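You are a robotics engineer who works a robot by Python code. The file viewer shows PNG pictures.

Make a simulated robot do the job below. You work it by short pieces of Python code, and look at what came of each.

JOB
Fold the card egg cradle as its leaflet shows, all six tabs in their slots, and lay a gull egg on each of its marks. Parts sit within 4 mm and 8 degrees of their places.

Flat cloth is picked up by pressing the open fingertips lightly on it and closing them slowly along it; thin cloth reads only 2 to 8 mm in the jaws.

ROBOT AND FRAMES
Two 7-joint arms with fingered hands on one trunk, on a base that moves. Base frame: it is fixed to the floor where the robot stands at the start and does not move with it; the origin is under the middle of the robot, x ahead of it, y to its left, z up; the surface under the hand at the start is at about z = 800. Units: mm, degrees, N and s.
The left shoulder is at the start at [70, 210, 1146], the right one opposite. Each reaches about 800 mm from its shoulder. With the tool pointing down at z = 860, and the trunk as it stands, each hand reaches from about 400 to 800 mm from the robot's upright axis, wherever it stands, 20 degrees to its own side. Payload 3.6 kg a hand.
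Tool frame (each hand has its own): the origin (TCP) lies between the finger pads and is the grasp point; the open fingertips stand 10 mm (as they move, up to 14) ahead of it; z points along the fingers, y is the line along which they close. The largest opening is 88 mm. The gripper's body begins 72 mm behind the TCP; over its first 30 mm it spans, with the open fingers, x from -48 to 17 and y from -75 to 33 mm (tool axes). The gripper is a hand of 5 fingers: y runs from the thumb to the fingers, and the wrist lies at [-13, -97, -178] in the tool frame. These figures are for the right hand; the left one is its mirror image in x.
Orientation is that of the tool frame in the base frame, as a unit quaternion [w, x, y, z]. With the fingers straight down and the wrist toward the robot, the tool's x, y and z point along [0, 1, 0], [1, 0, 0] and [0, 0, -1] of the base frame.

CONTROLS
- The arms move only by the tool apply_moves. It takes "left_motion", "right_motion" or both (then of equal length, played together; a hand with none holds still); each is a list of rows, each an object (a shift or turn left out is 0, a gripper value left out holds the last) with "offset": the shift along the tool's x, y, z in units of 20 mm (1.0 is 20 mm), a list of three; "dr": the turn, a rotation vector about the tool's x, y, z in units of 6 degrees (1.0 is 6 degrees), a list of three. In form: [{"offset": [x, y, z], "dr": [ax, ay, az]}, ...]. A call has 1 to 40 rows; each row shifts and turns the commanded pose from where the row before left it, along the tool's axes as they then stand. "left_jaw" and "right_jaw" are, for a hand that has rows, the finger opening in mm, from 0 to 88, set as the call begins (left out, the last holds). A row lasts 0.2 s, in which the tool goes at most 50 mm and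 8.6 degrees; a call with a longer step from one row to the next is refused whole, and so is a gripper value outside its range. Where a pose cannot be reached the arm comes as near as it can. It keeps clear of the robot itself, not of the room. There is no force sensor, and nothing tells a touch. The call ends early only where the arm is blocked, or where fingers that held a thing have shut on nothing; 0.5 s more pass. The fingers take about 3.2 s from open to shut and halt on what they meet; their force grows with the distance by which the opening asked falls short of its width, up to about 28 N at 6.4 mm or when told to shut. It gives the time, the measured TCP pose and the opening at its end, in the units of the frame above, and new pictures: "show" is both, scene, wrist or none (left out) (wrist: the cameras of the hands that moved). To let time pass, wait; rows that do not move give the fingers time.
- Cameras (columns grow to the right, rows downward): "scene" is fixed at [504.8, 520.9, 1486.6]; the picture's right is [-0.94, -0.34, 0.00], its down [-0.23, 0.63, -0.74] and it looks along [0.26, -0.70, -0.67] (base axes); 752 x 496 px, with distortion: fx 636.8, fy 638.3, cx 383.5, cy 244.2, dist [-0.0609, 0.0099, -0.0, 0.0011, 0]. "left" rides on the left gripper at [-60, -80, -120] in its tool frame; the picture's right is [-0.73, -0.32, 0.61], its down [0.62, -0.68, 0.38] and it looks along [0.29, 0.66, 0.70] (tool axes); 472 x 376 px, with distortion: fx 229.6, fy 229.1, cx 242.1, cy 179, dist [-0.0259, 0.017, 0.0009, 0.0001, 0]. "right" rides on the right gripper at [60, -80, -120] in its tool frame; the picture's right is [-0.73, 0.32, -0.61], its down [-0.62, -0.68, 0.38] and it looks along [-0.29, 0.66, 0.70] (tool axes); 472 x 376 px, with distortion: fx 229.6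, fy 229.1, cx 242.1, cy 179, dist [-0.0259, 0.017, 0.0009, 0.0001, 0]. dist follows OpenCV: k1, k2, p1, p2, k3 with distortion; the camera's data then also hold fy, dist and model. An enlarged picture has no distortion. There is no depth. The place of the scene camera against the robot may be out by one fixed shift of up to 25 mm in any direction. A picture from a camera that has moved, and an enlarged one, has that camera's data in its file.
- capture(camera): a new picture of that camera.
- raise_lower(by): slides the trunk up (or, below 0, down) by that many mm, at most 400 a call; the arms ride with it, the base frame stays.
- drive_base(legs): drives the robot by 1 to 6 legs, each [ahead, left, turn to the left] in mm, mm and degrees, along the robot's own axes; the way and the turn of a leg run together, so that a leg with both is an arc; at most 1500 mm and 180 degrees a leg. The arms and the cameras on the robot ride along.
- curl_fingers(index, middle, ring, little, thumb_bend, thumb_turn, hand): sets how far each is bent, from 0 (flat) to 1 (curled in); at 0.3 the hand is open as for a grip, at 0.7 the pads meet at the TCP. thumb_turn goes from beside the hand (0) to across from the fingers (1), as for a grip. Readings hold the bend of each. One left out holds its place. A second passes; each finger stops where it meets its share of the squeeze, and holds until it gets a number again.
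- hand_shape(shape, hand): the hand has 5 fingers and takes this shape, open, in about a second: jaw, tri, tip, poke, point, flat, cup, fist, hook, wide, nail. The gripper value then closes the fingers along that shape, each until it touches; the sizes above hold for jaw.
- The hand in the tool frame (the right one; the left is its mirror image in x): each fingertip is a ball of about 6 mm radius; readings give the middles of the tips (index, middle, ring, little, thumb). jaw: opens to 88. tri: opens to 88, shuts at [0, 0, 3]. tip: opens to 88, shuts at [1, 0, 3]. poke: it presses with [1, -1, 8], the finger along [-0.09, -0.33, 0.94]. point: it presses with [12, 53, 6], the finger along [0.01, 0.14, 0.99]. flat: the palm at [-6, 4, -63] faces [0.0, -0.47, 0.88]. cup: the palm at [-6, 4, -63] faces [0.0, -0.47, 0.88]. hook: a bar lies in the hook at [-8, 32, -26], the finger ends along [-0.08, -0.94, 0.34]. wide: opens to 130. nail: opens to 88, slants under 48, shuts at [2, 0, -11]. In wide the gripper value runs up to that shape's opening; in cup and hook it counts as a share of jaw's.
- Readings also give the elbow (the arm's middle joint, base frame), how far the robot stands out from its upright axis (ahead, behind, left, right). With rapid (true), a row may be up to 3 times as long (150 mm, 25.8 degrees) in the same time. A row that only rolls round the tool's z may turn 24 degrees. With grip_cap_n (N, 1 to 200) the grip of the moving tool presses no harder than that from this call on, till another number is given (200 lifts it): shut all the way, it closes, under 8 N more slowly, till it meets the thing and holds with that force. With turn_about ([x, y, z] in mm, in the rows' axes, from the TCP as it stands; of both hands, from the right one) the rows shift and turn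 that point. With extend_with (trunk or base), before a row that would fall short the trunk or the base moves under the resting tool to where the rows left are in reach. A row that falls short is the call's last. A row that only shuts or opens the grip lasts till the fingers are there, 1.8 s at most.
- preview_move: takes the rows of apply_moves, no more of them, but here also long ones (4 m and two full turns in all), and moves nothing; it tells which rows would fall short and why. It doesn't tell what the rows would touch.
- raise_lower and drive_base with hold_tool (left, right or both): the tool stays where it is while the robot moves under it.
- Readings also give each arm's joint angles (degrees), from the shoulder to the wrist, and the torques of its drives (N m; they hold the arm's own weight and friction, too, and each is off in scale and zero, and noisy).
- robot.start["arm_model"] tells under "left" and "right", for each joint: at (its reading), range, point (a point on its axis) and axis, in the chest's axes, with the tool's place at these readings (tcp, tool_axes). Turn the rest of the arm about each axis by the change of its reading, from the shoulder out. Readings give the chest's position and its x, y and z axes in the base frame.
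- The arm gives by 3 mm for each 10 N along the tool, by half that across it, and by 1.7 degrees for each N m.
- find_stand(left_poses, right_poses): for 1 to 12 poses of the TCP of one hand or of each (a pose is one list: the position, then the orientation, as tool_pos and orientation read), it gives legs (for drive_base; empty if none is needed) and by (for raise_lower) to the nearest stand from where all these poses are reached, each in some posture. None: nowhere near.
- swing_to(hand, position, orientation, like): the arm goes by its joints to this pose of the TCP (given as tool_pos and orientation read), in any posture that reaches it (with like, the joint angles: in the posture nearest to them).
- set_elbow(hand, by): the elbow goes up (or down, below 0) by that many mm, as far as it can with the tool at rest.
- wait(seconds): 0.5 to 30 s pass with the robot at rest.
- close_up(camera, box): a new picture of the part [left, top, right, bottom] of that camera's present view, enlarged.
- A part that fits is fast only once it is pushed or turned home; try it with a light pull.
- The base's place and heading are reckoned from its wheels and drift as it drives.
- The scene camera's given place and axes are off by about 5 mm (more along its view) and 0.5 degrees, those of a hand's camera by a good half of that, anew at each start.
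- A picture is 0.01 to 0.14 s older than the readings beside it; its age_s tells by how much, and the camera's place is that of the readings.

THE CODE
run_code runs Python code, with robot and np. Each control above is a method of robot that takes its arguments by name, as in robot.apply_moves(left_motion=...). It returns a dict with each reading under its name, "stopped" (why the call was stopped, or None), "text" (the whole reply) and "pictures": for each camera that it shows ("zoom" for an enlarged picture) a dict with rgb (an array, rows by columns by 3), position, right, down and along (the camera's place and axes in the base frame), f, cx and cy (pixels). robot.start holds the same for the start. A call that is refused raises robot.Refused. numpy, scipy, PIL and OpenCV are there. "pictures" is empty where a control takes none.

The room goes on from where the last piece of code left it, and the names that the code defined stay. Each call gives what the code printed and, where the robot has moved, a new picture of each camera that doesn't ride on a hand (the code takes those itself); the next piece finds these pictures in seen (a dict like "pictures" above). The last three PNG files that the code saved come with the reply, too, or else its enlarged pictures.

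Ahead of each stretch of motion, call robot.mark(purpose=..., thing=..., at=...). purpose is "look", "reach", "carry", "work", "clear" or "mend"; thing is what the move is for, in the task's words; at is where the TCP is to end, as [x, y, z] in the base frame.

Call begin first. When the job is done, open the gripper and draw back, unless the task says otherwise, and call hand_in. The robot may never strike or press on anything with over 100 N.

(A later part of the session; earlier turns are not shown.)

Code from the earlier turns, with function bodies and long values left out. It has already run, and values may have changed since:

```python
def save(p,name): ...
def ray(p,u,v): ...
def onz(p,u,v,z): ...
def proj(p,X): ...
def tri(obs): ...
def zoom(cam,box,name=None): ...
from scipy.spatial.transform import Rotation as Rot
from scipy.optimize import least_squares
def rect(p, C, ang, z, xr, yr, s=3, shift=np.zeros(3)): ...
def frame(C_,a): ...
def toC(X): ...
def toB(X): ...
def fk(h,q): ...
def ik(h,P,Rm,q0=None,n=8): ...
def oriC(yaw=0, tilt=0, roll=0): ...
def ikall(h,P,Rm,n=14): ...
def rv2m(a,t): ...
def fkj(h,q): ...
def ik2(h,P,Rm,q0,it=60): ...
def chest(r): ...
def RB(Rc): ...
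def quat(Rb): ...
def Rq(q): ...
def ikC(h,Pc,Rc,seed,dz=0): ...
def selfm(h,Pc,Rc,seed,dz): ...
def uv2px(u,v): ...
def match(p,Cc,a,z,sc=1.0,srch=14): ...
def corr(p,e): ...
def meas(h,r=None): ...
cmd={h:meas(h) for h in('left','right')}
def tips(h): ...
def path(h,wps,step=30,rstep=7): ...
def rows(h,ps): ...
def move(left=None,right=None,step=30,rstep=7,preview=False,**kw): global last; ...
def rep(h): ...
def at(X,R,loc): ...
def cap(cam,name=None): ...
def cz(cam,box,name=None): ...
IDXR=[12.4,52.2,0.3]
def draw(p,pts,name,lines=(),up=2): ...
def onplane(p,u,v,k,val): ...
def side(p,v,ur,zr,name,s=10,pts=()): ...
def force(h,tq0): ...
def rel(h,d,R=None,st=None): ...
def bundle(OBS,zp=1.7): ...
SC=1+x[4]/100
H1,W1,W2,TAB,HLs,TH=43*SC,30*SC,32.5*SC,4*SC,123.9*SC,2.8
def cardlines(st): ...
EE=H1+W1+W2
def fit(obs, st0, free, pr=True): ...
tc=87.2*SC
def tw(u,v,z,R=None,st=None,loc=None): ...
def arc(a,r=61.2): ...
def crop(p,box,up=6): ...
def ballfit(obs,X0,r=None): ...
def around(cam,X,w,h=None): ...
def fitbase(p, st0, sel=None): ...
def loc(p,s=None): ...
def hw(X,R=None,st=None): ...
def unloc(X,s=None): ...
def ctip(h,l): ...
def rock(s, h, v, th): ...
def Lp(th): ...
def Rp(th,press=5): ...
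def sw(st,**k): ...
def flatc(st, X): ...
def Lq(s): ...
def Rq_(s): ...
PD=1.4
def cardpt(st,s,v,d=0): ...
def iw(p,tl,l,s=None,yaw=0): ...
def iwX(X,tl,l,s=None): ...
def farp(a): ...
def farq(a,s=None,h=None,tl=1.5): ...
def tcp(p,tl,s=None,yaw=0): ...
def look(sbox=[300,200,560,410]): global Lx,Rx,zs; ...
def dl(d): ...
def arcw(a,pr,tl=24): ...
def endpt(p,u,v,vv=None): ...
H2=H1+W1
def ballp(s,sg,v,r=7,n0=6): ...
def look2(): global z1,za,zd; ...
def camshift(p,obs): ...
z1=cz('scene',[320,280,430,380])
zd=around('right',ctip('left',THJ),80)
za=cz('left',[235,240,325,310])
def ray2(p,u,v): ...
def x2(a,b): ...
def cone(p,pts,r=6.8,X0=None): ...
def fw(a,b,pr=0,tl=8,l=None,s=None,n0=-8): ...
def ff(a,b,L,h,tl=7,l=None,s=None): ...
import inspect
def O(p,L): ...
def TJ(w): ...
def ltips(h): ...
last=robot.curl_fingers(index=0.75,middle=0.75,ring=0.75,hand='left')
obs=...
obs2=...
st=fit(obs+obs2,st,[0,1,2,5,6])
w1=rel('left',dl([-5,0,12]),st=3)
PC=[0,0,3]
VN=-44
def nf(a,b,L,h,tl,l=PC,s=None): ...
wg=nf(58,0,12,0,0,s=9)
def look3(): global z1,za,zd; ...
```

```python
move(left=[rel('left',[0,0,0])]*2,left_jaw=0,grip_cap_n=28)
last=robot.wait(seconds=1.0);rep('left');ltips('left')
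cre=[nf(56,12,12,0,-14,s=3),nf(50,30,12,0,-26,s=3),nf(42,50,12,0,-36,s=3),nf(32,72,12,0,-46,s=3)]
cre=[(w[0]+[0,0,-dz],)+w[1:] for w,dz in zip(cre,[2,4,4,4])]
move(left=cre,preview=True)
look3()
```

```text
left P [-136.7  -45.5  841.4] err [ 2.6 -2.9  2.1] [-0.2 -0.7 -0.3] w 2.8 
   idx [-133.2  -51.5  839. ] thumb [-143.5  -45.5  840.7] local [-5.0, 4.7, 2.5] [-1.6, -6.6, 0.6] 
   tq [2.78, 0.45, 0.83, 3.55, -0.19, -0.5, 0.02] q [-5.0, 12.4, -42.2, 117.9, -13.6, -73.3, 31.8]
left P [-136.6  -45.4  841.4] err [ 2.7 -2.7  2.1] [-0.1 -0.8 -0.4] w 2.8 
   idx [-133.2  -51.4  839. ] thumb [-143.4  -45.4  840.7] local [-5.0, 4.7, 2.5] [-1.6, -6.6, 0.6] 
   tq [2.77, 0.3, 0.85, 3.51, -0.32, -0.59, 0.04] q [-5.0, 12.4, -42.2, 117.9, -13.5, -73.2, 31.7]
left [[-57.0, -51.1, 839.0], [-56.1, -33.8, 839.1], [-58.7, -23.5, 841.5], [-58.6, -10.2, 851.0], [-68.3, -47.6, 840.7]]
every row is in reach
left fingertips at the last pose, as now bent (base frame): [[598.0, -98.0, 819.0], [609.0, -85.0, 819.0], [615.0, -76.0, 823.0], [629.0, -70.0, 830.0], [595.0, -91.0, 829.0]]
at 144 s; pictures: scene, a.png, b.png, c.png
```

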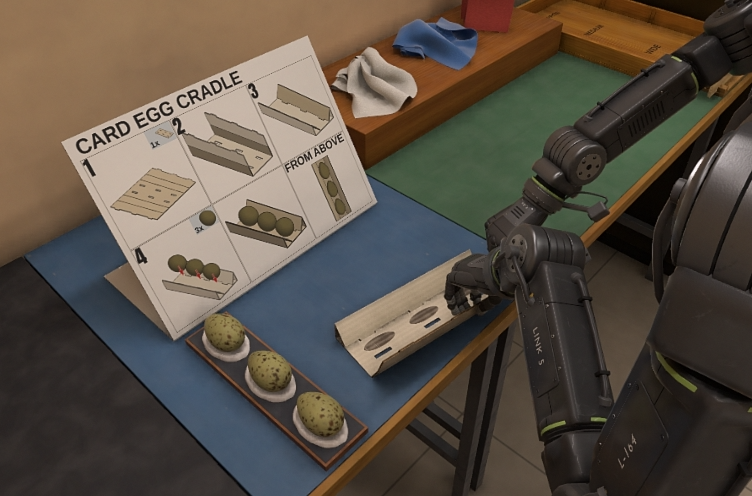

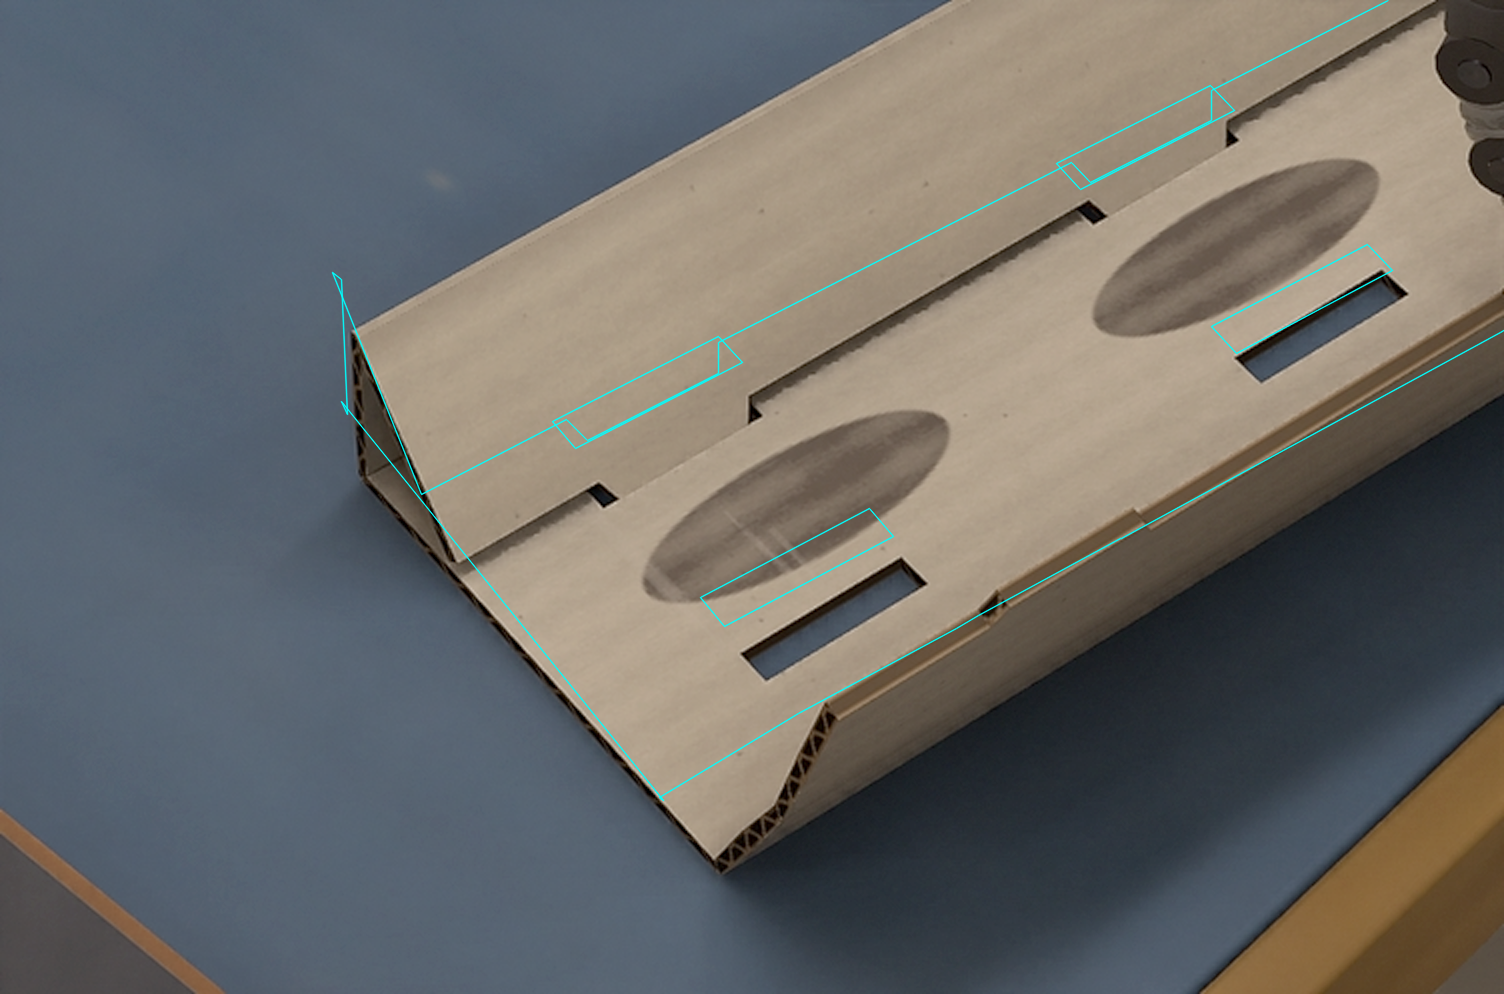

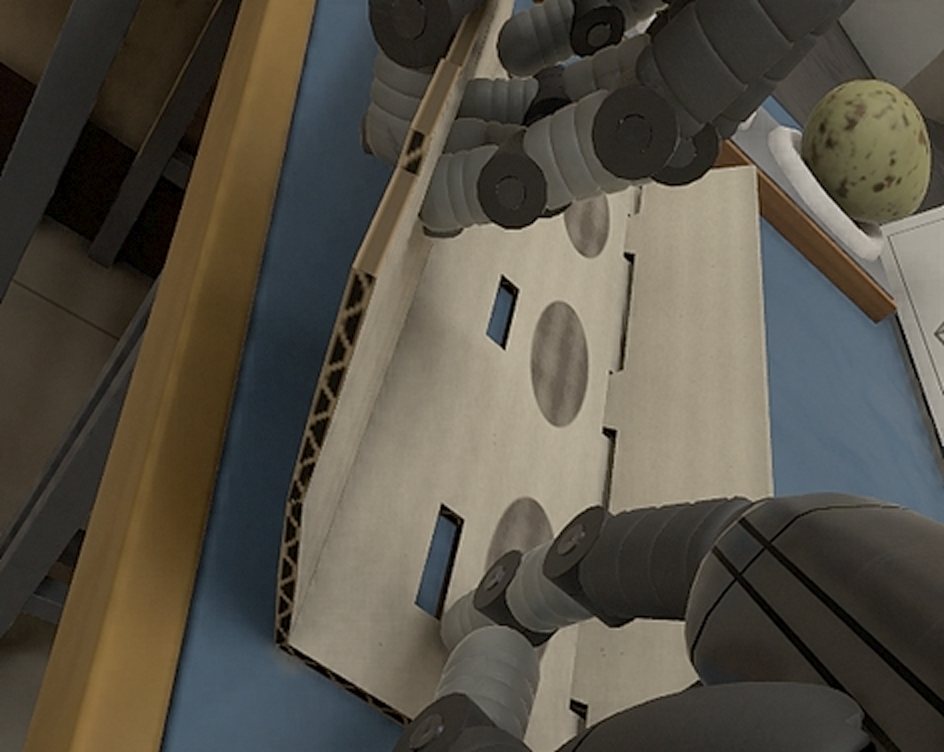

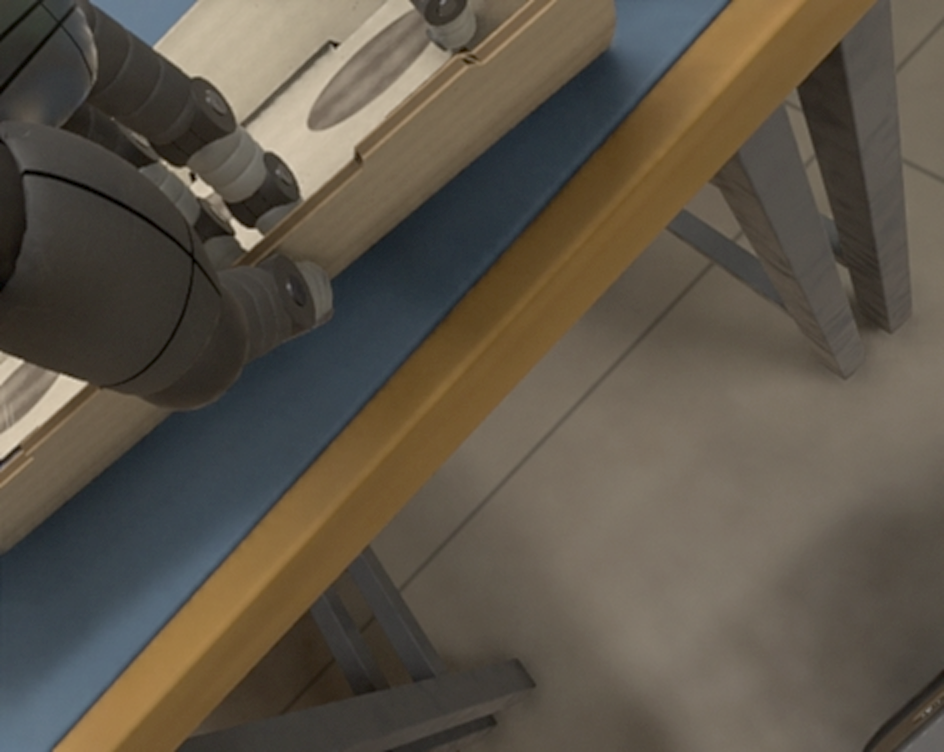

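```python
obs=O(z1,[(741,653,-16*SC,tc+14*SC),(766,680,-22*SC,tc+14*SC),(928,584,-22*SC,tc-14*SC),(902,558,-16*SC,tc-14*SC),(1234,357,-16*SC,14*SC),(1261,382,-22*SC,14*SC),(1408,293,-22*SC,-14*SC),(1382,269,-16*SC,-14*SC),(607,508,16*SC,tc+14*SC),(826,700,-EE,HLs,0),(837,718,-EE,HLs,2.8),(1135,507,-EE-TAB,tc-11.2,0),(716,858,-H2,HLs,0)])
st=fit(obs,sw(st,n1=70,n2=20),[0,1,2,3,4])
s_=fit(obs[:-1],sw(st,n1=70,n2=20),[0,1,2,3,4])
s_=fit(obs[:-1]+O(z1,[(776,803,-H2,HLs,0)]),sw(st,n1=70,n2=20),[0,1,2,3,4])
draw(z1,[],'a.png',cardlines(st),up=2)
draw(zd,[],'b.png',cardlines(st),up=2)
ltips('left');print(unloc(ctip('left',PC)),unloc(cardpt(st,-H2,VN,PD)))
```

```text
st [-71.9 -11.  -10.8  58.   16.1  92.8 138.2   0.    0. ] cam [-0.  -0.   0.1] res [-0.9  0.  -0.8  0.2 -0.4  0.1 -0.4 -0.2 -0.3  0.7 -0.3  0.8  0.3  0.8
  0.2  0.6 -1.1 -0.3 -1.4  1.  -1.2  1.  -1.4  0.9  7.6 -5.2]
st [-71.2 -11.6 -10.   70.1  -5.3  92.8 138.2   0.    0. ] cam [-0.  0. -0.] res [-0.1  0.1  0.1  0.3  0.3 -0.1  0.2 -0.3 -0.1  0.1 -0.1  0.2  0.3 -0.1
  0.1 -0.2 -0.6 -0.1 -0.1  0.   0.   0.1 -0.1  0. ]
st [-71.2 -11.6 -10.   62.5   8.8  92.8 138.2   0.    0. ] cam [-0. -0. -0.] res [-0.   0.1  0.2  0.3  0.4 -0.1  0.2 -0.3 -0.1  0.  -0.1  0.1  0.3 -0.1
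  0.1 -0.2 -0.5 -0.1 -0.1  0.2  0.2  0.2 -0.4 -0.2 -0.1  0. ]
left [[-52.7, -51.1, 839.0], [-51.0, -33.9, 839.1], [-53.2, -23.5, 841.5], [-52.5, -10.2, 851.0], [-63.8, -47.2, 840.7]]
[-60.3 -43.7 836.3] [-58.6 -44.  826.2]
at 144 s; pictures: a.png, b.png
```

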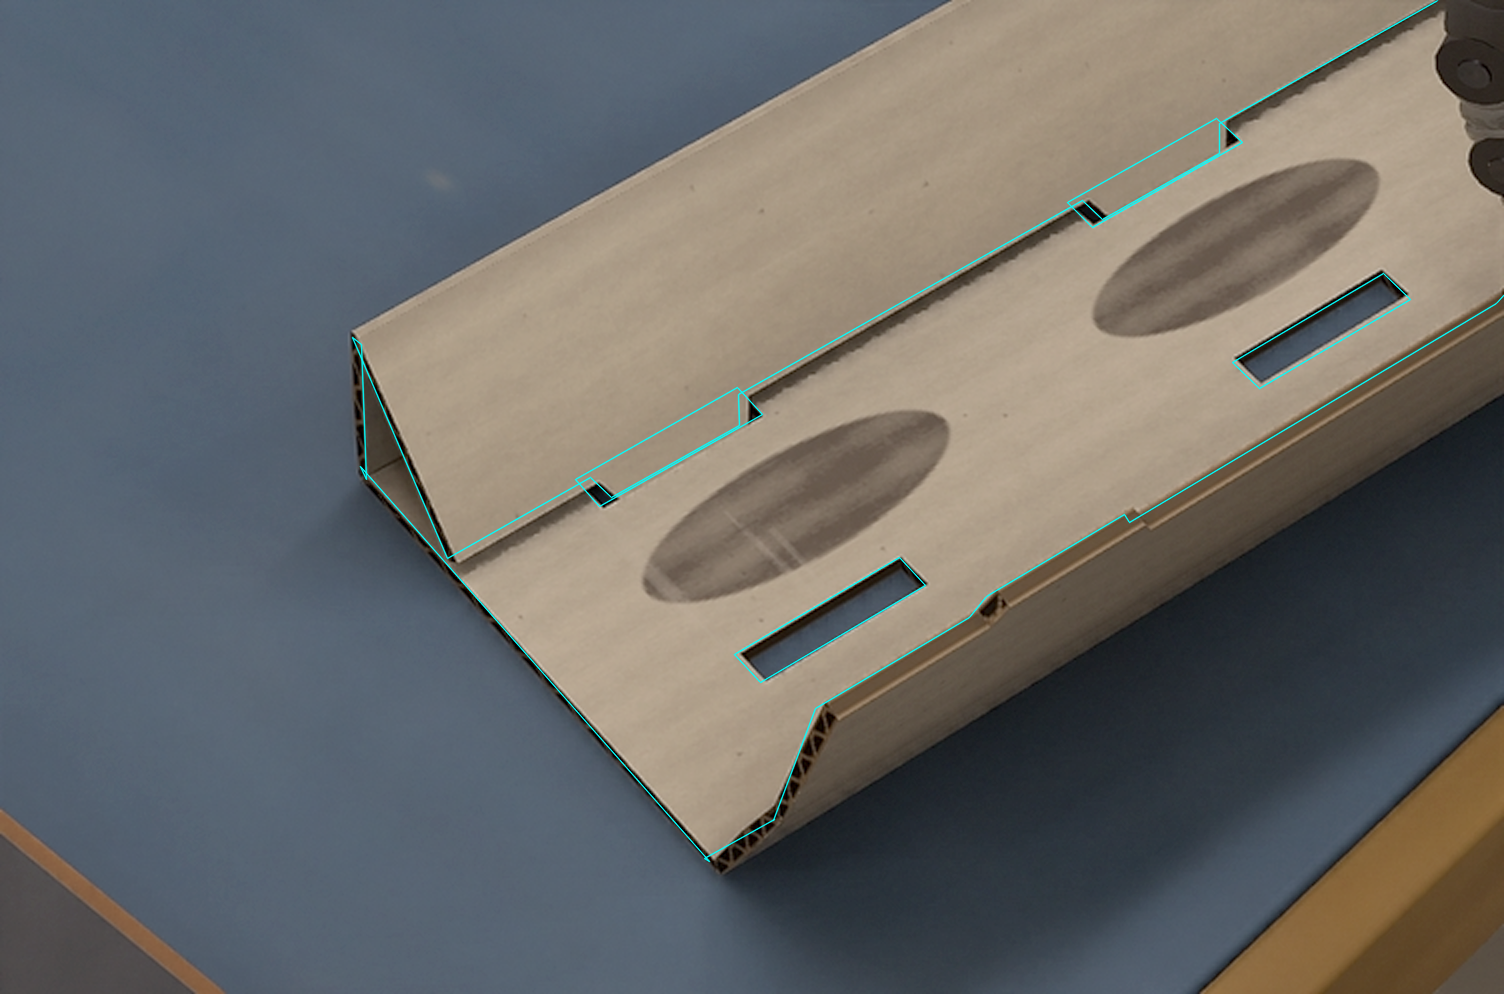

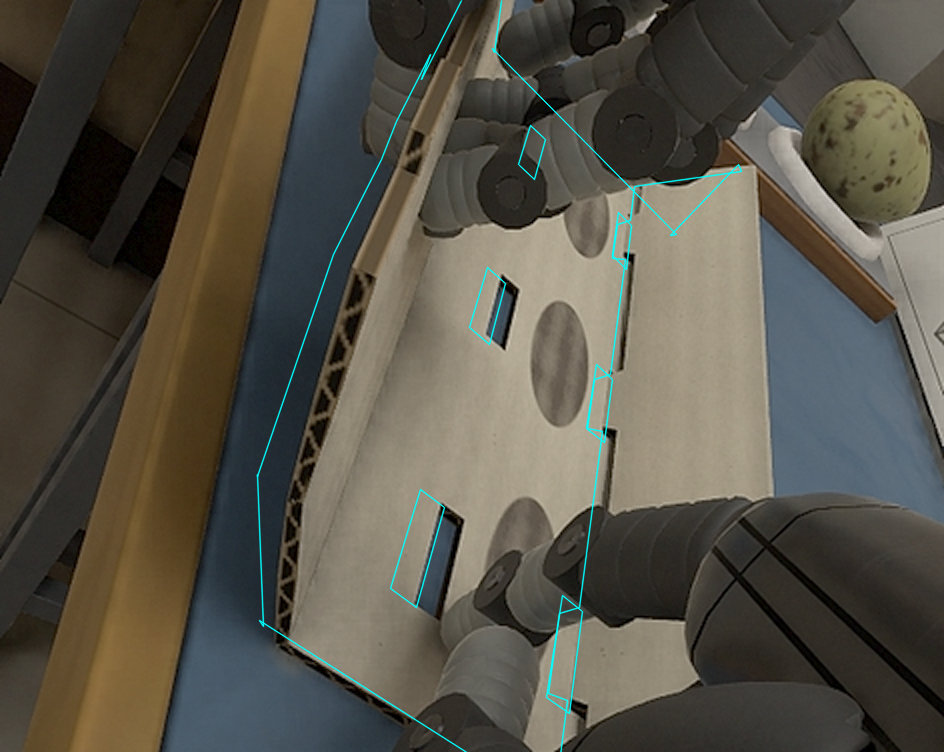

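```python
st=s_;YW=-11
cre=[nf(58,25,12,0,-12,s=3),nf(50,45,12,0,-24,s=3),nf(42,64,12,0,-35,s=3),nf(35,81,12,0,-45,s=3)]
cre=[(w[0]+[0,0,-dz],)+w[1:] for w,dz in zip(cre,[5,5,5,5])]
print([unloc(w[0]) for w in cre])
robot.mark(purpose='work',thing='near flap of the egg cradle',at=toB(cre[-1][0]).tolist())
move(left=cre,rstep=4)
ltips('left');look3()
```

```text
[array([-59.4, -44. , 836. ]), array([-59.8, -44. , 833.4]), array([-60.1, -44. , 829.7]), array([-60. , -44. , 825.7])]
left P [-135.4  -45.3  828.8] err [ 2.6 -0.8  3.1] [ 0.2 -0.3  0.5] w 2.3 
   idx [-135.8  -50.4  826.2] thumb [-141.7  -43.   834. ] local [-5.1, 2.2, 1.5] [1.1, -8.4, 1.0] 
   tq [13.31, 1.56, 1.01, -2.2, -1.7, -0.72, -0.06] q [74.0, 14.7, -116.2, 88.0, 81.4, -63.2, 67.0]
left [[-56.8, -49.4, 826.2], [-56.0, -34.0, 825.8], [-55.5, -22.1, 829.7], [-48.2, -8.6, 833.6], [-63.9, -43.2, 834.0]]
at 149 s; pictures: scene, a.png, b.png, c.png
```

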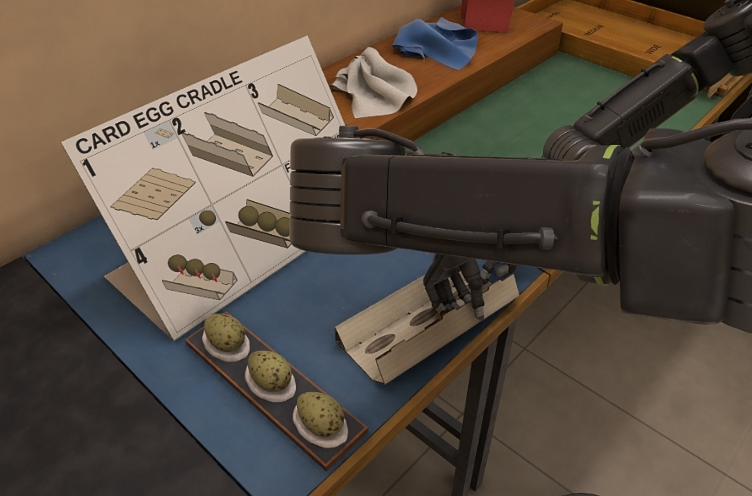

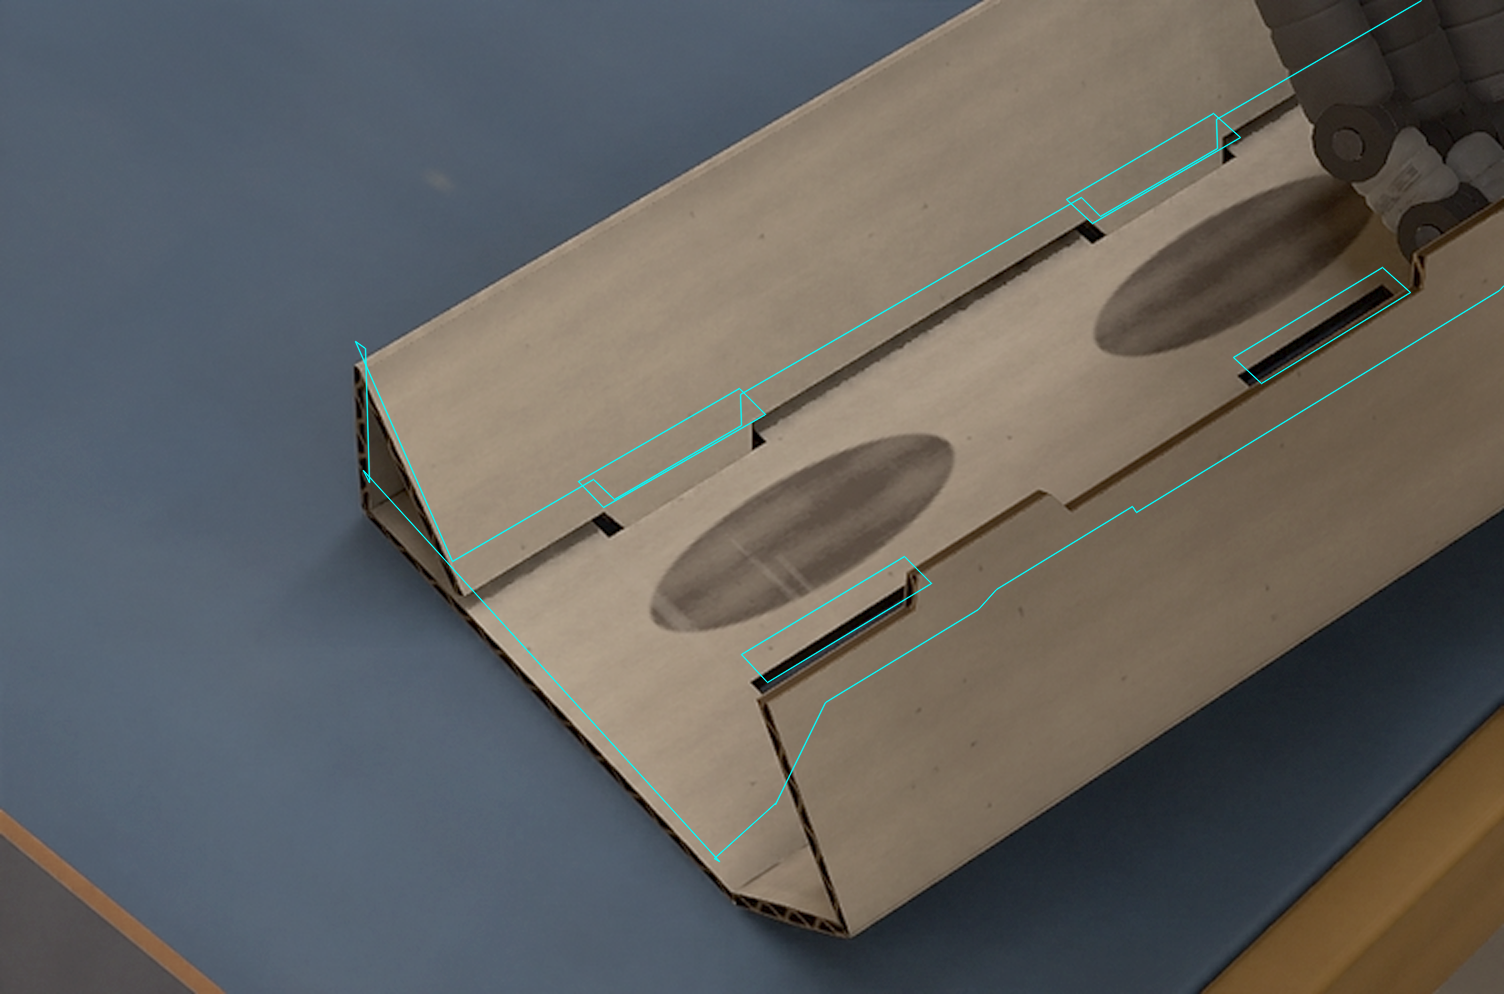

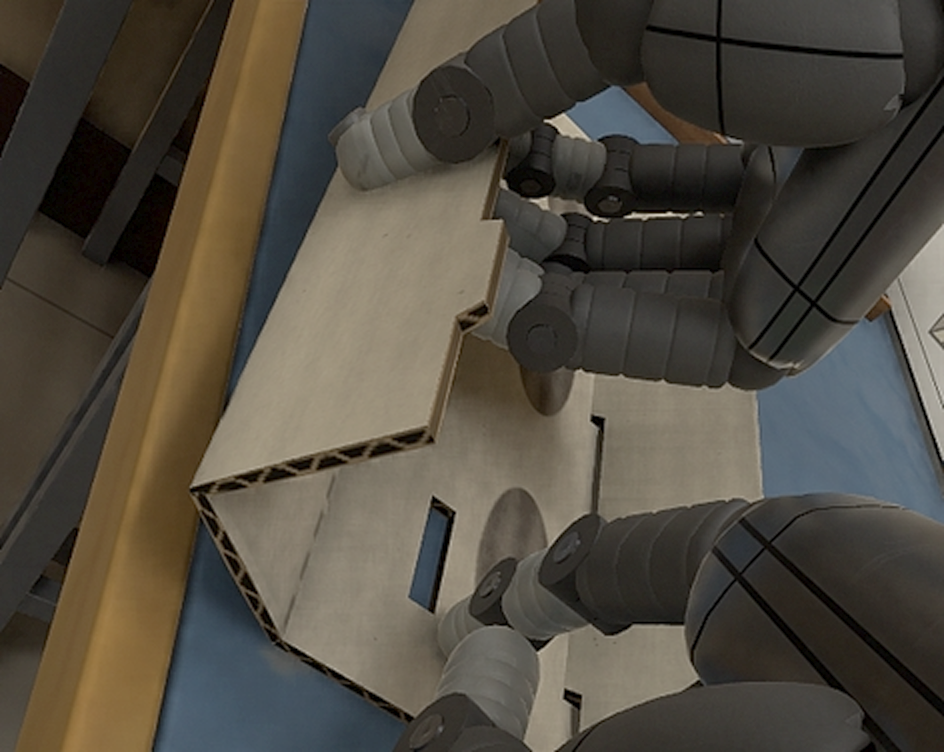

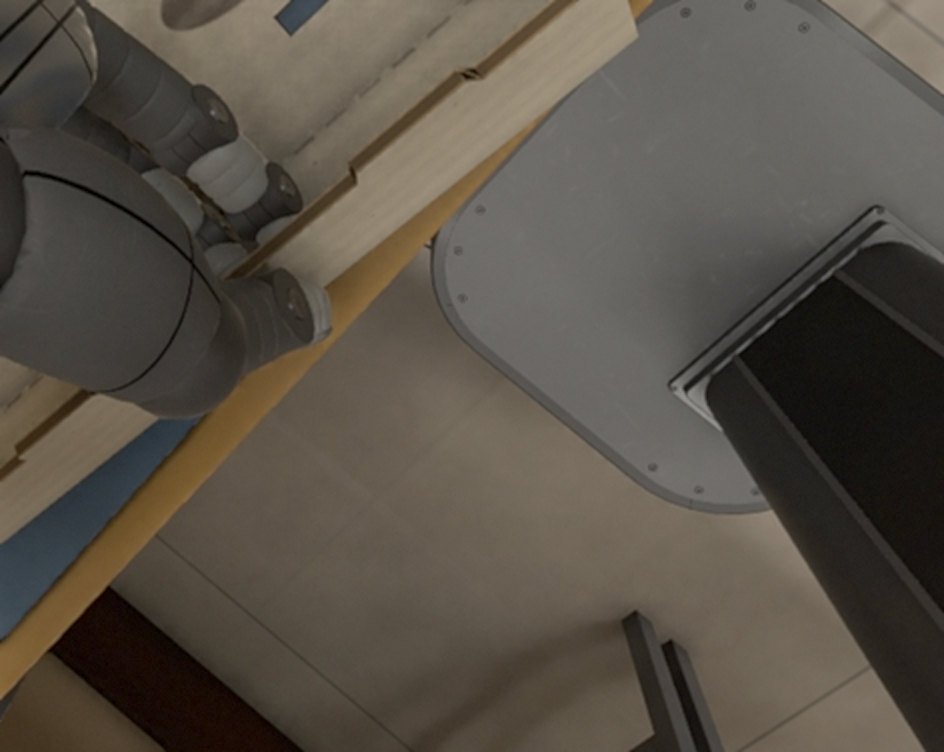

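```python
obs=O(z1,[(750,683,-16*SC,tc+14*SC),(1237,376,-16*SC,14*SC),(1383,284,-16*SC,-14*SC),(611,538,16*SC,tc+14*SC),(1094,244,16*SC,14*SC),(765,442,16*SC,tc-14*SC),(758,696,-EE,HLs,0),(768,704,-EE,HLs,2.8),(1041,489,-EE-TAB,tc-11.2,0),(850,937,-H2-.01,HLs,2.8)])
st=fit(obs,sw(st,n1=37,n2=80),[0,1,2,3,4]);YW=st[2]
FJ=[0,45.5,2.5]
Lw=[nf(48,60,13,0,-34,s=3),nf(52,50,24,0,-24,s=5),nf(52,48,50,0,-12,s=10),iw([-40,VN,876],-2,FJ,14),iw([-68,VN,872],8,FJ,12)]
nL=len(path('left',Lw,30,5))
X0=ctip('right',IDXR);print(unloc(X0),IDXR,nL)
X1=loc([13,-114,799])
Rw=[rel('right',[0,0,0])]*9+[hw(X0+[0,0,16],st=9),hw(X1+[0,0,17],st=15),hw(X1+[0,0,9],st=8),hw(X1,st=4.5)]
robot.mark(purpose='reach',thing='outer face of the near flap',at=toB(Lw[-1][0]).tolist())
move(left=Lw,right=Rw,rstep=5,left_jaw=80,grip_cap_n=200)
ltips('left');ltips('right');look3()
```

```text
st [-73.7  -8.9  -8.9  38.7  80.7  92.8 138.2   0.    0. ] cam [0. 0. 0.] res [ 0.1  0.   0.   0.1  0.2  0.  -0.3 -0.  -0.4  0.   0.5 -0.2 -0.1  0.5
  0.1  0.2 -0.2  0.   0.1 -0.7]
[  -8.8 -110.2  799. ] [12.4, 52.2, 0.3] 17
STOPPED None 33.3, -449.5, 1140.7]
left joints allow a turn about the tool's z of: [90.0, 0.0]
right joints allow a turn about the tool's z of: [80.0, 0.0]
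trunk travel left (down, up): [-806.0, 134.0]
robot x, y, heading: [256.7, 32.0, -23.1]
stands out: [471.0, 267.0, 271.0, 486.0]
chest position: [255.9, 28.9, 1271.6]
chest axes: [[0.9199, -0.3922, -0.0017], [0.3922, 0.9199, 0.0008], [0.0012, -0.0014, 1.0]]
left P [-177.3  -39.3  873.5] err [15.2 -4.6  5.4] [0.9 4.8 0.1] w 78.5 
   idx [-133.3  -50.7  872.4] thumb [-224.   -32.8  868.8] local [-4.5, 45.1, 3.5] [-0.7, -47.3, 2.2] 
   tq [13.94, -0.09, 2.62, 1.0, -0.37, -0.33, 0.03] q [91.3, -1.8, -146.7, 128.4, 21.5, -81.1, 149.5]
right P [ -86.3 -173.3  803.5] err [-0.8  3.4  4.2] [ 1.3 -0.3 -0.2] w 0.3 
   idx [ -77.  -117.   806.5] thumb [ -90.3 -144.   826.6] local [11.5, 55.9, -1.7] [14.3, 26.4, -22.5] 
   tq [7.17, 1.02, 2.07, 0.57, -0.01, -0.46, -0.21] q [57.3, 46.7, -103.0, 98.7, 68.1, -21.7, -13.5]
left [[-52.4, -50.6, 872.4], [-51.9, -37.4, 872.8], [-51.1, -22.8, 876.2], [-53.3, -9.9, 890.5], [-144.8, -46.9, 868.8]]
right [[13.5, -107.4, 806.5], [19.7, -173.1, 851.1], [32.2, -177.3, 856.2], [41.8, -179.4, 859.2], [4.6, -136.1, 826.6]]
at 153 s; pictures: scene, a.png, b.png, c.png
```

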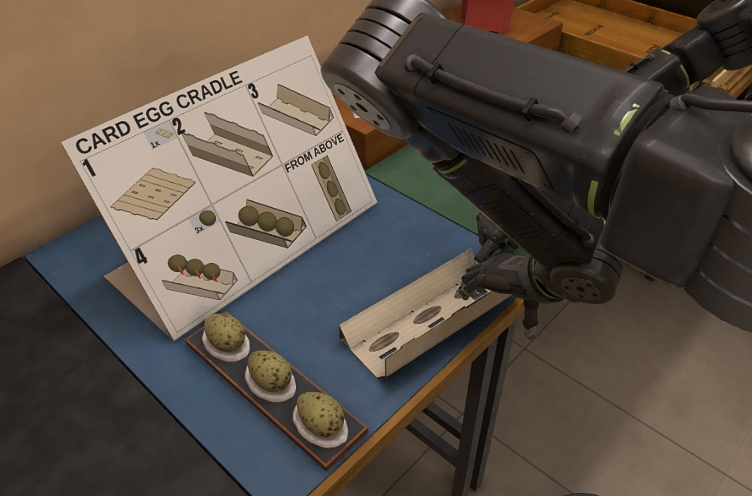

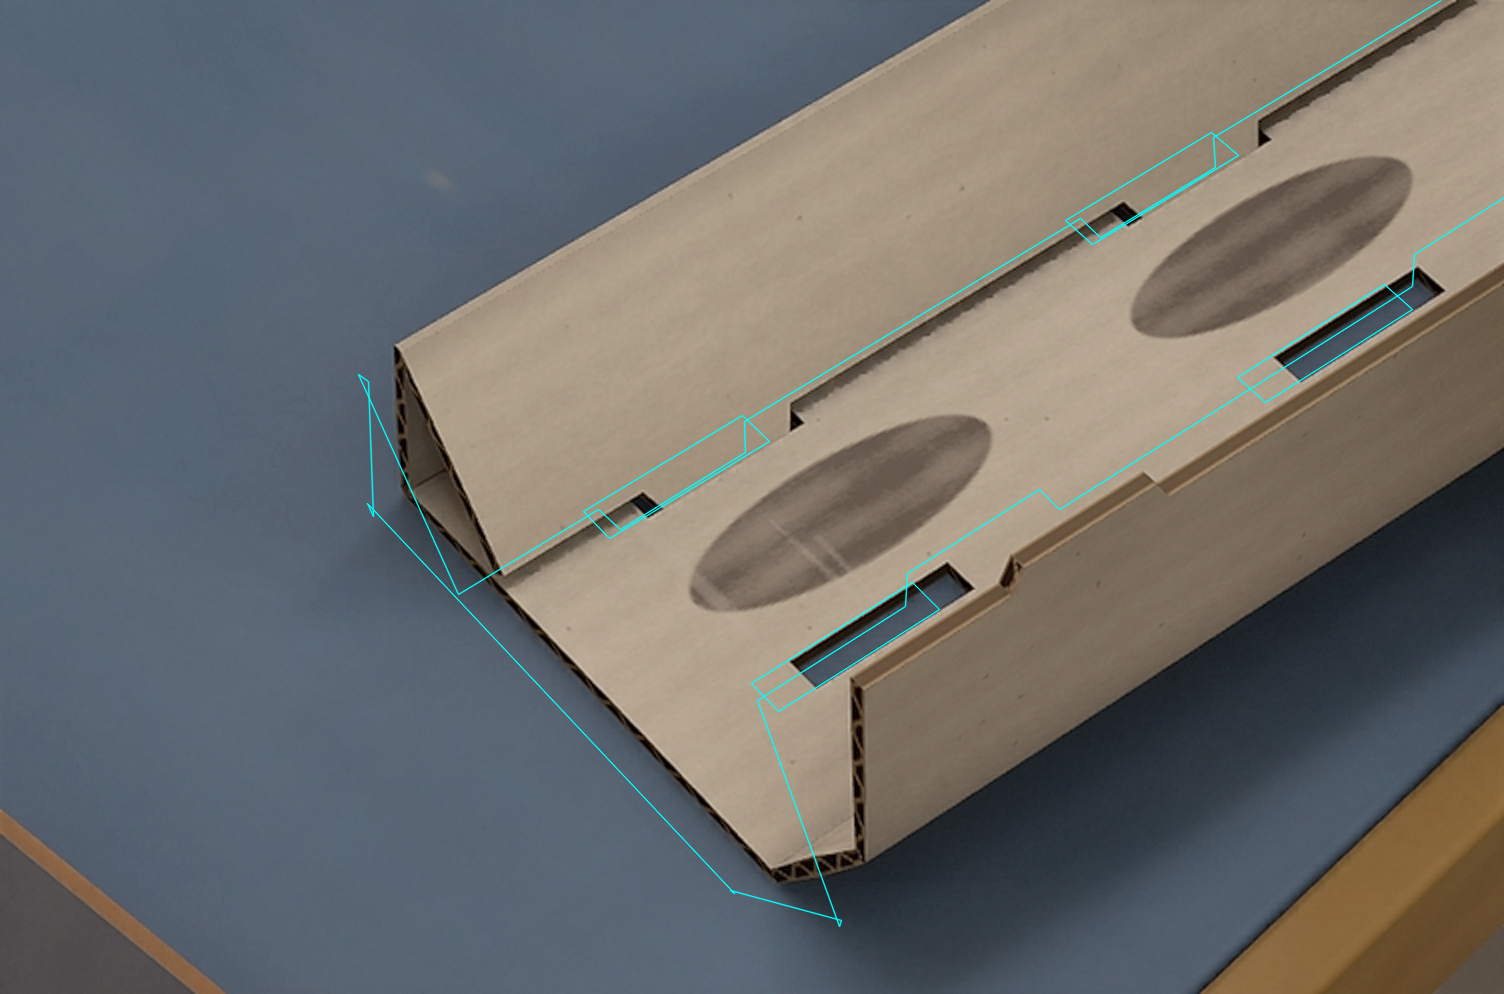

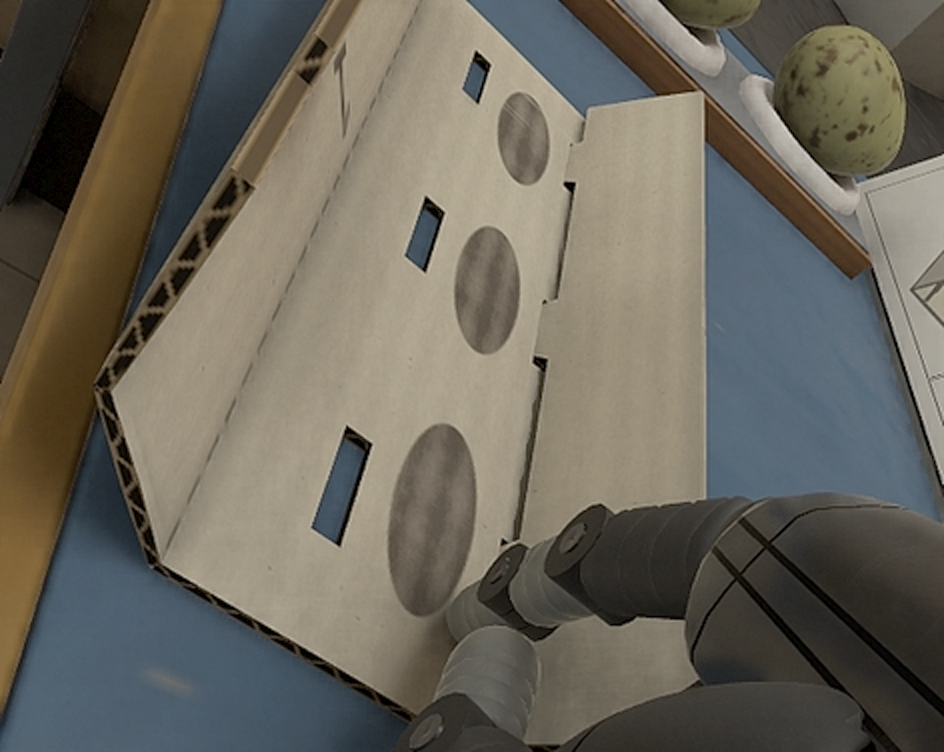

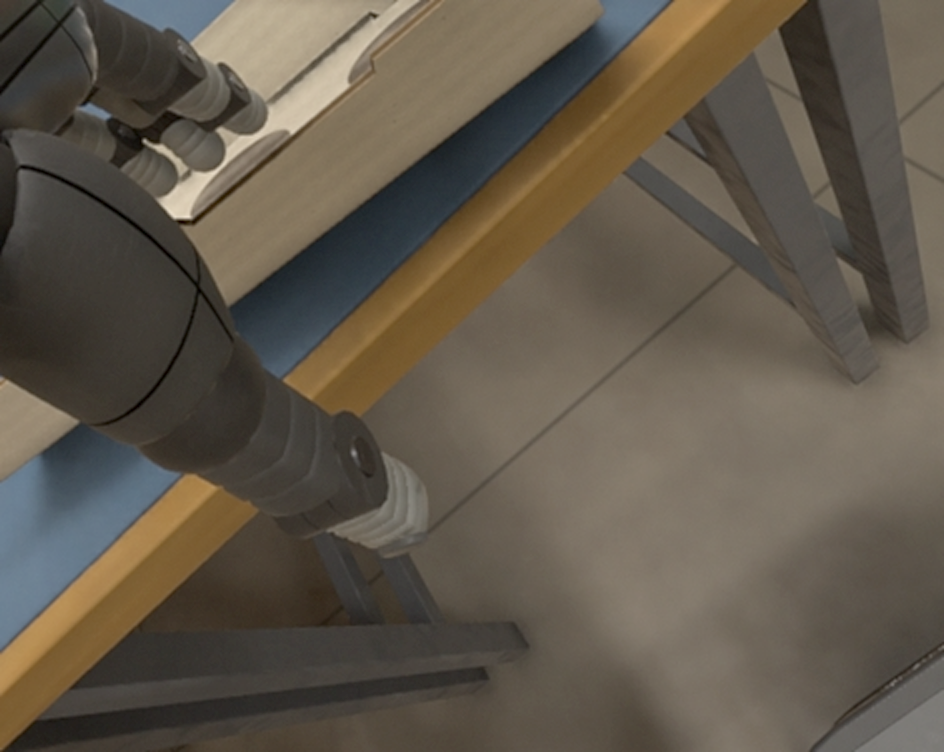

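```python
print(last['text'][:700])
cmd['left']=meas('left')
obs=O(z1,[(789,662,-16*SC,tc+14*SC),(815,688,-22*SC,tc+14*SC),(949,562,-16*SC,tc-14*SC),(975,588,-22*SC,tc-14*SC),(1273,357,-16*SC,14*SC),(1418,266,-16*SC,-14*SC),(1445,289,-22*SC,-14*SC),(650,518,16*SC,tc+14*SC),(1130,225,16*SC,14*SC),(851,678,-EE,HLs,0),(863,688,-EE,HLs,2.8),(1143,472,-EE-TAB,tc-11.2,0),(866,858,-H2-.01,HLs,2.8)])
st=fit(obs,sw(st,n1=50,n2=47),[0,1,2,3,4]);YW=st[2]
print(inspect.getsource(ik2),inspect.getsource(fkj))
def swiv(h,P,R,q3s,dz=0,dx=0,seed=None):
    cp,cR=chest(last);Pt=cR.T@(toB(P)-cp-[0,0,dz])+[dx,0,0];Rt=cR.T@RB(R);q=np.array(last[h+'_joint angles'] if seed is None else seed,float);out=[]
    for q3 in q3s:
        def f(x):
            qq=np.r_[x[:2],q3,x[2:]];p,Rr=fkj(h,qq)[:2];return np.r_[p-Pt,300*Rot.from_matrix(Rr@Rt.T).as_rotvec()]
        r=least_squares(f,np.r_[q[:2],q[3:]]);q=np.r_[r.x[:2],q3,r.x[2:]];out.append(np.r_[q,r.cost,fkj(h,q)[3][3]])
    return np.array(out)
print(swiv('left',*cmd['left'],range(-146,20,20)))
w=iw([-72,VN,853],12,FJ)
print(swiv('left',*w,range(-146,20,20)))
```

```text
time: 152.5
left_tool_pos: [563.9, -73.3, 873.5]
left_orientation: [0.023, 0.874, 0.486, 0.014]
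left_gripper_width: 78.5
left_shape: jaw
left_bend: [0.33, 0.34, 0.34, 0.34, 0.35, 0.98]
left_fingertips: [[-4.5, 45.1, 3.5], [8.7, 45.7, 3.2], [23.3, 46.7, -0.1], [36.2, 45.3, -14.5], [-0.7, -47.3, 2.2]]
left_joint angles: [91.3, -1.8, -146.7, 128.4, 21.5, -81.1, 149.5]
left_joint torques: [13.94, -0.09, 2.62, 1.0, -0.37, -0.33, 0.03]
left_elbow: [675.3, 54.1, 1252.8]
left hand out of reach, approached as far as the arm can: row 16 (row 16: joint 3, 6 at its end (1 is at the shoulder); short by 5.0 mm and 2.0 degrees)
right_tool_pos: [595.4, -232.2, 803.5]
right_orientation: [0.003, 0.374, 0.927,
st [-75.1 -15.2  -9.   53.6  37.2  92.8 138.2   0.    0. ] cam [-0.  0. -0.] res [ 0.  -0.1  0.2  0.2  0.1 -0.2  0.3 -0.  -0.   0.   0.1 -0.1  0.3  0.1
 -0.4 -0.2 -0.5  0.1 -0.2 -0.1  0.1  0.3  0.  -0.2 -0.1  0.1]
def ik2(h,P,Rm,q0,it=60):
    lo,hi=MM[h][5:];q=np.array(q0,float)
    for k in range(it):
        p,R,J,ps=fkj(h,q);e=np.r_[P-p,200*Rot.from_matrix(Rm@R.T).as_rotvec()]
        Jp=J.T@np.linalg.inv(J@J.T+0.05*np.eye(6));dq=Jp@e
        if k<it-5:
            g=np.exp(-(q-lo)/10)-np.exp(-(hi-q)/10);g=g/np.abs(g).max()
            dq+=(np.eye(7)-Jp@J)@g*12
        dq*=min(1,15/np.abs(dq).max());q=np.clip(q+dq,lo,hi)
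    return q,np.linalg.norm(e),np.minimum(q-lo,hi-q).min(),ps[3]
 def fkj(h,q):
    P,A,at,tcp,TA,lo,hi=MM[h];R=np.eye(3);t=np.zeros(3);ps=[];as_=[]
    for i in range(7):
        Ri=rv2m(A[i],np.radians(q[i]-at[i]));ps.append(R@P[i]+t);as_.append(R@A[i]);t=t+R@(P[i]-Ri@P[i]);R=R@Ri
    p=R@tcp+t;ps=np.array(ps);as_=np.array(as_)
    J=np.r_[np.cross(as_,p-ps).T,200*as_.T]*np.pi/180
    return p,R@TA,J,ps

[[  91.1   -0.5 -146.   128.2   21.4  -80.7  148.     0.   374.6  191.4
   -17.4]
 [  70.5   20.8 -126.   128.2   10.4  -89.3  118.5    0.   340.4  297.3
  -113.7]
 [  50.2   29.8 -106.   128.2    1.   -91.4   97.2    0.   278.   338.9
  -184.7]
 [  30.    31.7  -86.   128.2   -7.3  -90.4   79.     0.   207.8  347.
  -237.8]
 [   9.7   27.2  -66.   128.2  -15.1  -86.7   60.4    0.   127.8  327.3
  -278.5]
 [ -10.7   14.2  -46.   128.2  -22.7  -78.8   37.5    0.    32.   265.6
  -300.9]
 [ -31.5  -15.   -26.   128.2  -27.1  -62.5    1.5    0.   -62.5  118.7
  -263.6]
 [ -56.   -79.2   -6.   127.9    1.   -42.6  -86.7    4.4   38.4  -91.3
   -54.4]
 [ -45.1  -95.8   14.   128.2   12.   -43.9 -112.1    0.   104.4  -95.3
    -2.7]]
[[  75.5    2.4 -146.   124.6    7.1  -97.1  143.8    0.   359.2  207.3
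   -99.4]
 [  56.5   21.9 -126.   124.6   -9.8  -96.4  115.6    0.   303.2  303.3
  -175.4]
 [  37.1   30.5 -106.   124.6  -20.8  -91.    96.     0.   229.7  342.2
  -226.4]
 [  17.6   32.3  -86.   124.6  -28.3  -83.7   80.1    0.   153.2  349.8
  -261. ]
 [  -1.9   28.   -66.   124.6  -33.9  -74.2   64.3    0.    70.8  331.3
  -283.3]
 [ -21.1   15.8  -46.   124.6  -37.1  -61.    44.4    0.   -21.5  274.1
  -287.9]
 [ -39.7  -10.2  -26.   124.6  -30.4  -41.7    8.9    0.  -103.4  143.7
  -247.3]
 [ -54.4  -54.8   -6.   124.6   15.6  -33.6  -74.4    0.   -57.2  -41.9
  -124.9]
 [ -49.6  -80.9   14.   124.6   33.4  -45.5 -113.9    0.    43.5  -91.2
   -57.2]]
at 153 s; pictures: none, as the robot has not moved
```

```python
for dz in [90,130]:
    print(dz);print(swiv('left',*cmd['left'],range(-146,-20,20),dz))
    print(swiv('left',*iw([-70,VN,853],8,FJ),range(-146,-20,20),dz))
    print(swiv('left',*iw([-10,VN,838],14,FJ),range(-146,-20,20),dz))
    print(swiv('left',*tcp([-37,VN,822],0),range(-146,-20,20),dz))
    print('R',ikC('right',*cmd['right'],last['right_joint angles'],dz))
```

```text
90
[[  72.9    4.4 -146.   111.7   10.1  -78.6  140.5    0.   354.3  217.8
  -112.4]
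 [  57.1   20.6 -126.   111.7   -0.5  -80.6  116.8    0.   306.7  296.3
  -174.2]
 [  39.9   28.3 -106.   111.7   -8.8  -79.1   98.3    0.   243.6  331.2
  -222.1]
 [  22.2   29.9  -86.   111.7  -15.6  -75.6   82.1    0.   176.   338.3
  -258.4]
 [   4.7   26.   -66.   111.7  -21.3  -70.3   65.5    0.   103.4  321.2
  -285.2]
 [ -12.1   15.3  -46.   111.7  -25.8  -62.2   45.6    0.    24.5  271.3
  -298.8]
 [ -26.9   -5.1  -26.   111.7  -26.7  -50.3   17.1    0.   -46.3  170.4
  -283.3]]
[[  63.9    5.  -146.   107.4    1.5  -85.2  140.1    0.   333.   221.
  -156. ]
 [  49.    20.2 -126.   107.4  -11.6  -83.2  118.1    0.   280.1  294.3
  -206.6]
 [  32.5   27.6 -106.   107.4  -21.1  -78.3  101.     0.   214.3  327.9
  -244.1]
 [  15.5   29.2  -86.   107.4  -28.1  -71.7   86.2    0.   145.3  334.8
  -270.9]
 [  -1.4   25.4  -66.   107.4  -33.5  -63.3   71.1    0.    72.8  318.2
  -288.5]
 [ -17.4   15.2  -46.   107.4  -36.8  -52.3   52.7    0.    -3.   270.7
  -293.7]
 [ -31.2   -3.8  -26.   107.4  -33.5  -37.8   24.4    0.   -67.5  177.6
  -274.8]]
[[  62.9    3.4 -146.    95.    -1.7  -79.2  140.9    0.   330.4  212.5
  -160.7]
 [  50.1   16.5 -126.    95.   -14.4  -76.5  121.5    0.   287.7  275.3
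  -205.4]
 [  35.4   23.3 -106.    95.   -24.1  -71.1  105.7    0.   231.1  306.3
  -242.8]
 [  20.    24.8  -86.    95.   -31.6  -64.2   91.6    0.   169.5  312.9
  -272. ]
 [   4.8   21.3  -66.    95.   -37.6  -55.5   77.2    0.   104.7  297.2
  -293.2]
 [  -9.3   12.1  -46.    95.   -41.4  -44.5   59.9    0.    38.8  254.4
  -303.5]
 [ -20.8   -3.8  -26.    95.   -39.   -31.    34.2    0.   -16.   177.5
  -294.6]]
[[  70.3    1.6 -146.    92.1   14.   -60.6  136.6    0.   348.8  203.2
  -125.6]
 [  57.8   14.5 -126.    92.1    6.5  -63.9  115.8    0.   315.1  264.6
  -175.1]
 [  43.4   21.2 -106.    92.1   -0.6  -64.8   98.1    0.   265.7  295.6
  -220. ]
 [  28.3   22.7  -86.    92.1   -7.1  -63.8   81.7    0.   209.5  302.2
  -257.5]
 [  13.4   19.2  -66.    92.1  -13.2  -61.1   65.     0.   148.9  286.4
  -287.2]
 [  -0.4   10.2  -46.    92.1  -18.9  -56.3   46.     0.    86.4  244.
  -305.6]
 [ -11.5   -5.3  -26.    92.1  -23.1  -49.1   22.5    0.    32.9  169.6
  -303.2]]
R (array([ 36.3,  36.8, -83.6,  77.2,  79. , -24.2, -42.3]), np.float64(9.39698764439423e-06), np.float64(56.80613121660815), array([ 226.4, -370.8, -209.1]))
130
[[  66.3    4.7 -146.   103.1    6.4  -75.4  139.3    0.   339.4  219.6
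  -144.7]
 [  52.2   19.1 -126.   103.1   -4.   -75.9  117.7    0.   292.5  289.
  -195.3]
 [  36.3   26.3 -106.   103.1  -12.2  -73.4  100.2    0.   231.8  321.6
  -235.7]
 [  19.9   27.9  -86.   103.1  -18.7  -69.3   84.6    0.   166.9  328.4
  -266.7]
 [   3.6   24.2  -66.   103.1  -24.2  -63.5   68.5    0.    98.2  312.1
  -289.1]
 [ -11.7   14.4  -46.   103.1  -28.2  -55.3   49.4    0.    26.4  266.4
  -300.1]
 [ -24.6   -3.4  -26.   103.1  -28.2  -44.2   22.8    0.   -35.4  179.5
  -288.6]]
[[  57.8    4.8 -146.    98.    -1.8  -80.9  139.9    0.   315.1  220.1
  -183.1]
 [  44.7   18.3 -126.    98.   -14.4  -78.1  120.2    0.   265.8  284.5
  -223.9]
 [  29.6   25.1 -106.    98.   -23.9  -72.7  104.3    0.   204.2  315.6
  -255.2]
 [  13.9   26.6  -86.    98.   -31.2  -65.8   90.2    0.   139.2  322.2
  -278. ]
 [  -1.6   23.1  -66.    98.   -37.   -57.2   75.9    0.    71.7  306.5
  -292.6]
 [ -16.1   13.8  -46.    98.   -40.6  -46.2   58.6    0.     3.5  263.3
  -296.6]
 [ -28.    -2.6  -26.    98.   -37.9  -32.5   32.6    0.   -52.5  183.7
  -282.4]]
[[  56.4    2.4 -146.    84.6   -4.7  -74.6  141.5    0.   310.5  207.3
  -189.3]
 [  45.3   13.9 -126.    84.6  -17.3  -71.4  124.4    0.   271.7  261.3
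  -225. ]
 [  32.2   20.  -106.    84.6  -27.5  -65.8  109.9    0.   220.   289.3
  -255.8]
 [  18.3   21.4  -86.    84.6  -35.9  -58.6   96.7    0.   163.2  295.4
  -280.2]
 [   4.7   18.2  -66.    84.6  -42.8  -49.7   83.4    0.   104.3  280.9
  -297.6]
 [  -7.8   10.   -46.    84.6  -47.9  -38.7   68.     0.    46.5  243.
  -305.5]
 [ -17.7   -3.6  -26.    84.6  -47.5  -25.5   45.7    0.     0.4  178.5
  -298.8]]
[[  63.3    0.8 -146.    82.1   11.2  -56.9  136.     0.   331.3  198.5
  -158.7]
 [  52.5   12.  -126.    82.1    3.3  -58.9  116.9    0.   299.4  251.3
  -198.7]
 [  39.6   18.1 -106.    82.1   -4.   -58.8   99.9    0.   253.4  279.1
  -235.8]
 [  26.    19.4  -86.    82.1  -10.6  -57.1   84.     0.   201.1  285.2
  -267.3]
 [  12.6   16.2  -66.    82.1  -16.6  -53.8   67.7    0.   145.7  270.7
  -291.7]
 [   0.4    8.1  -46.    82.1  -21.9  -48.8   49.4    0.    90.6  233.2
  -306.3]
 [  -9.1   -5.1  -26.    82.1  -25.2  -41.8   27.3    0.    45.6  170.7
  -304.6]]
R (array([ 32.6,  31. , -80.8,  65.3,  89.8, -23. , -58.3]), np.float64(0.00010413771698779667), np.float64(53.95627321976559), array([ 221.8, -343.2, -230.8]))
at 153 s; pictures: none, as the robot has not moved
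```

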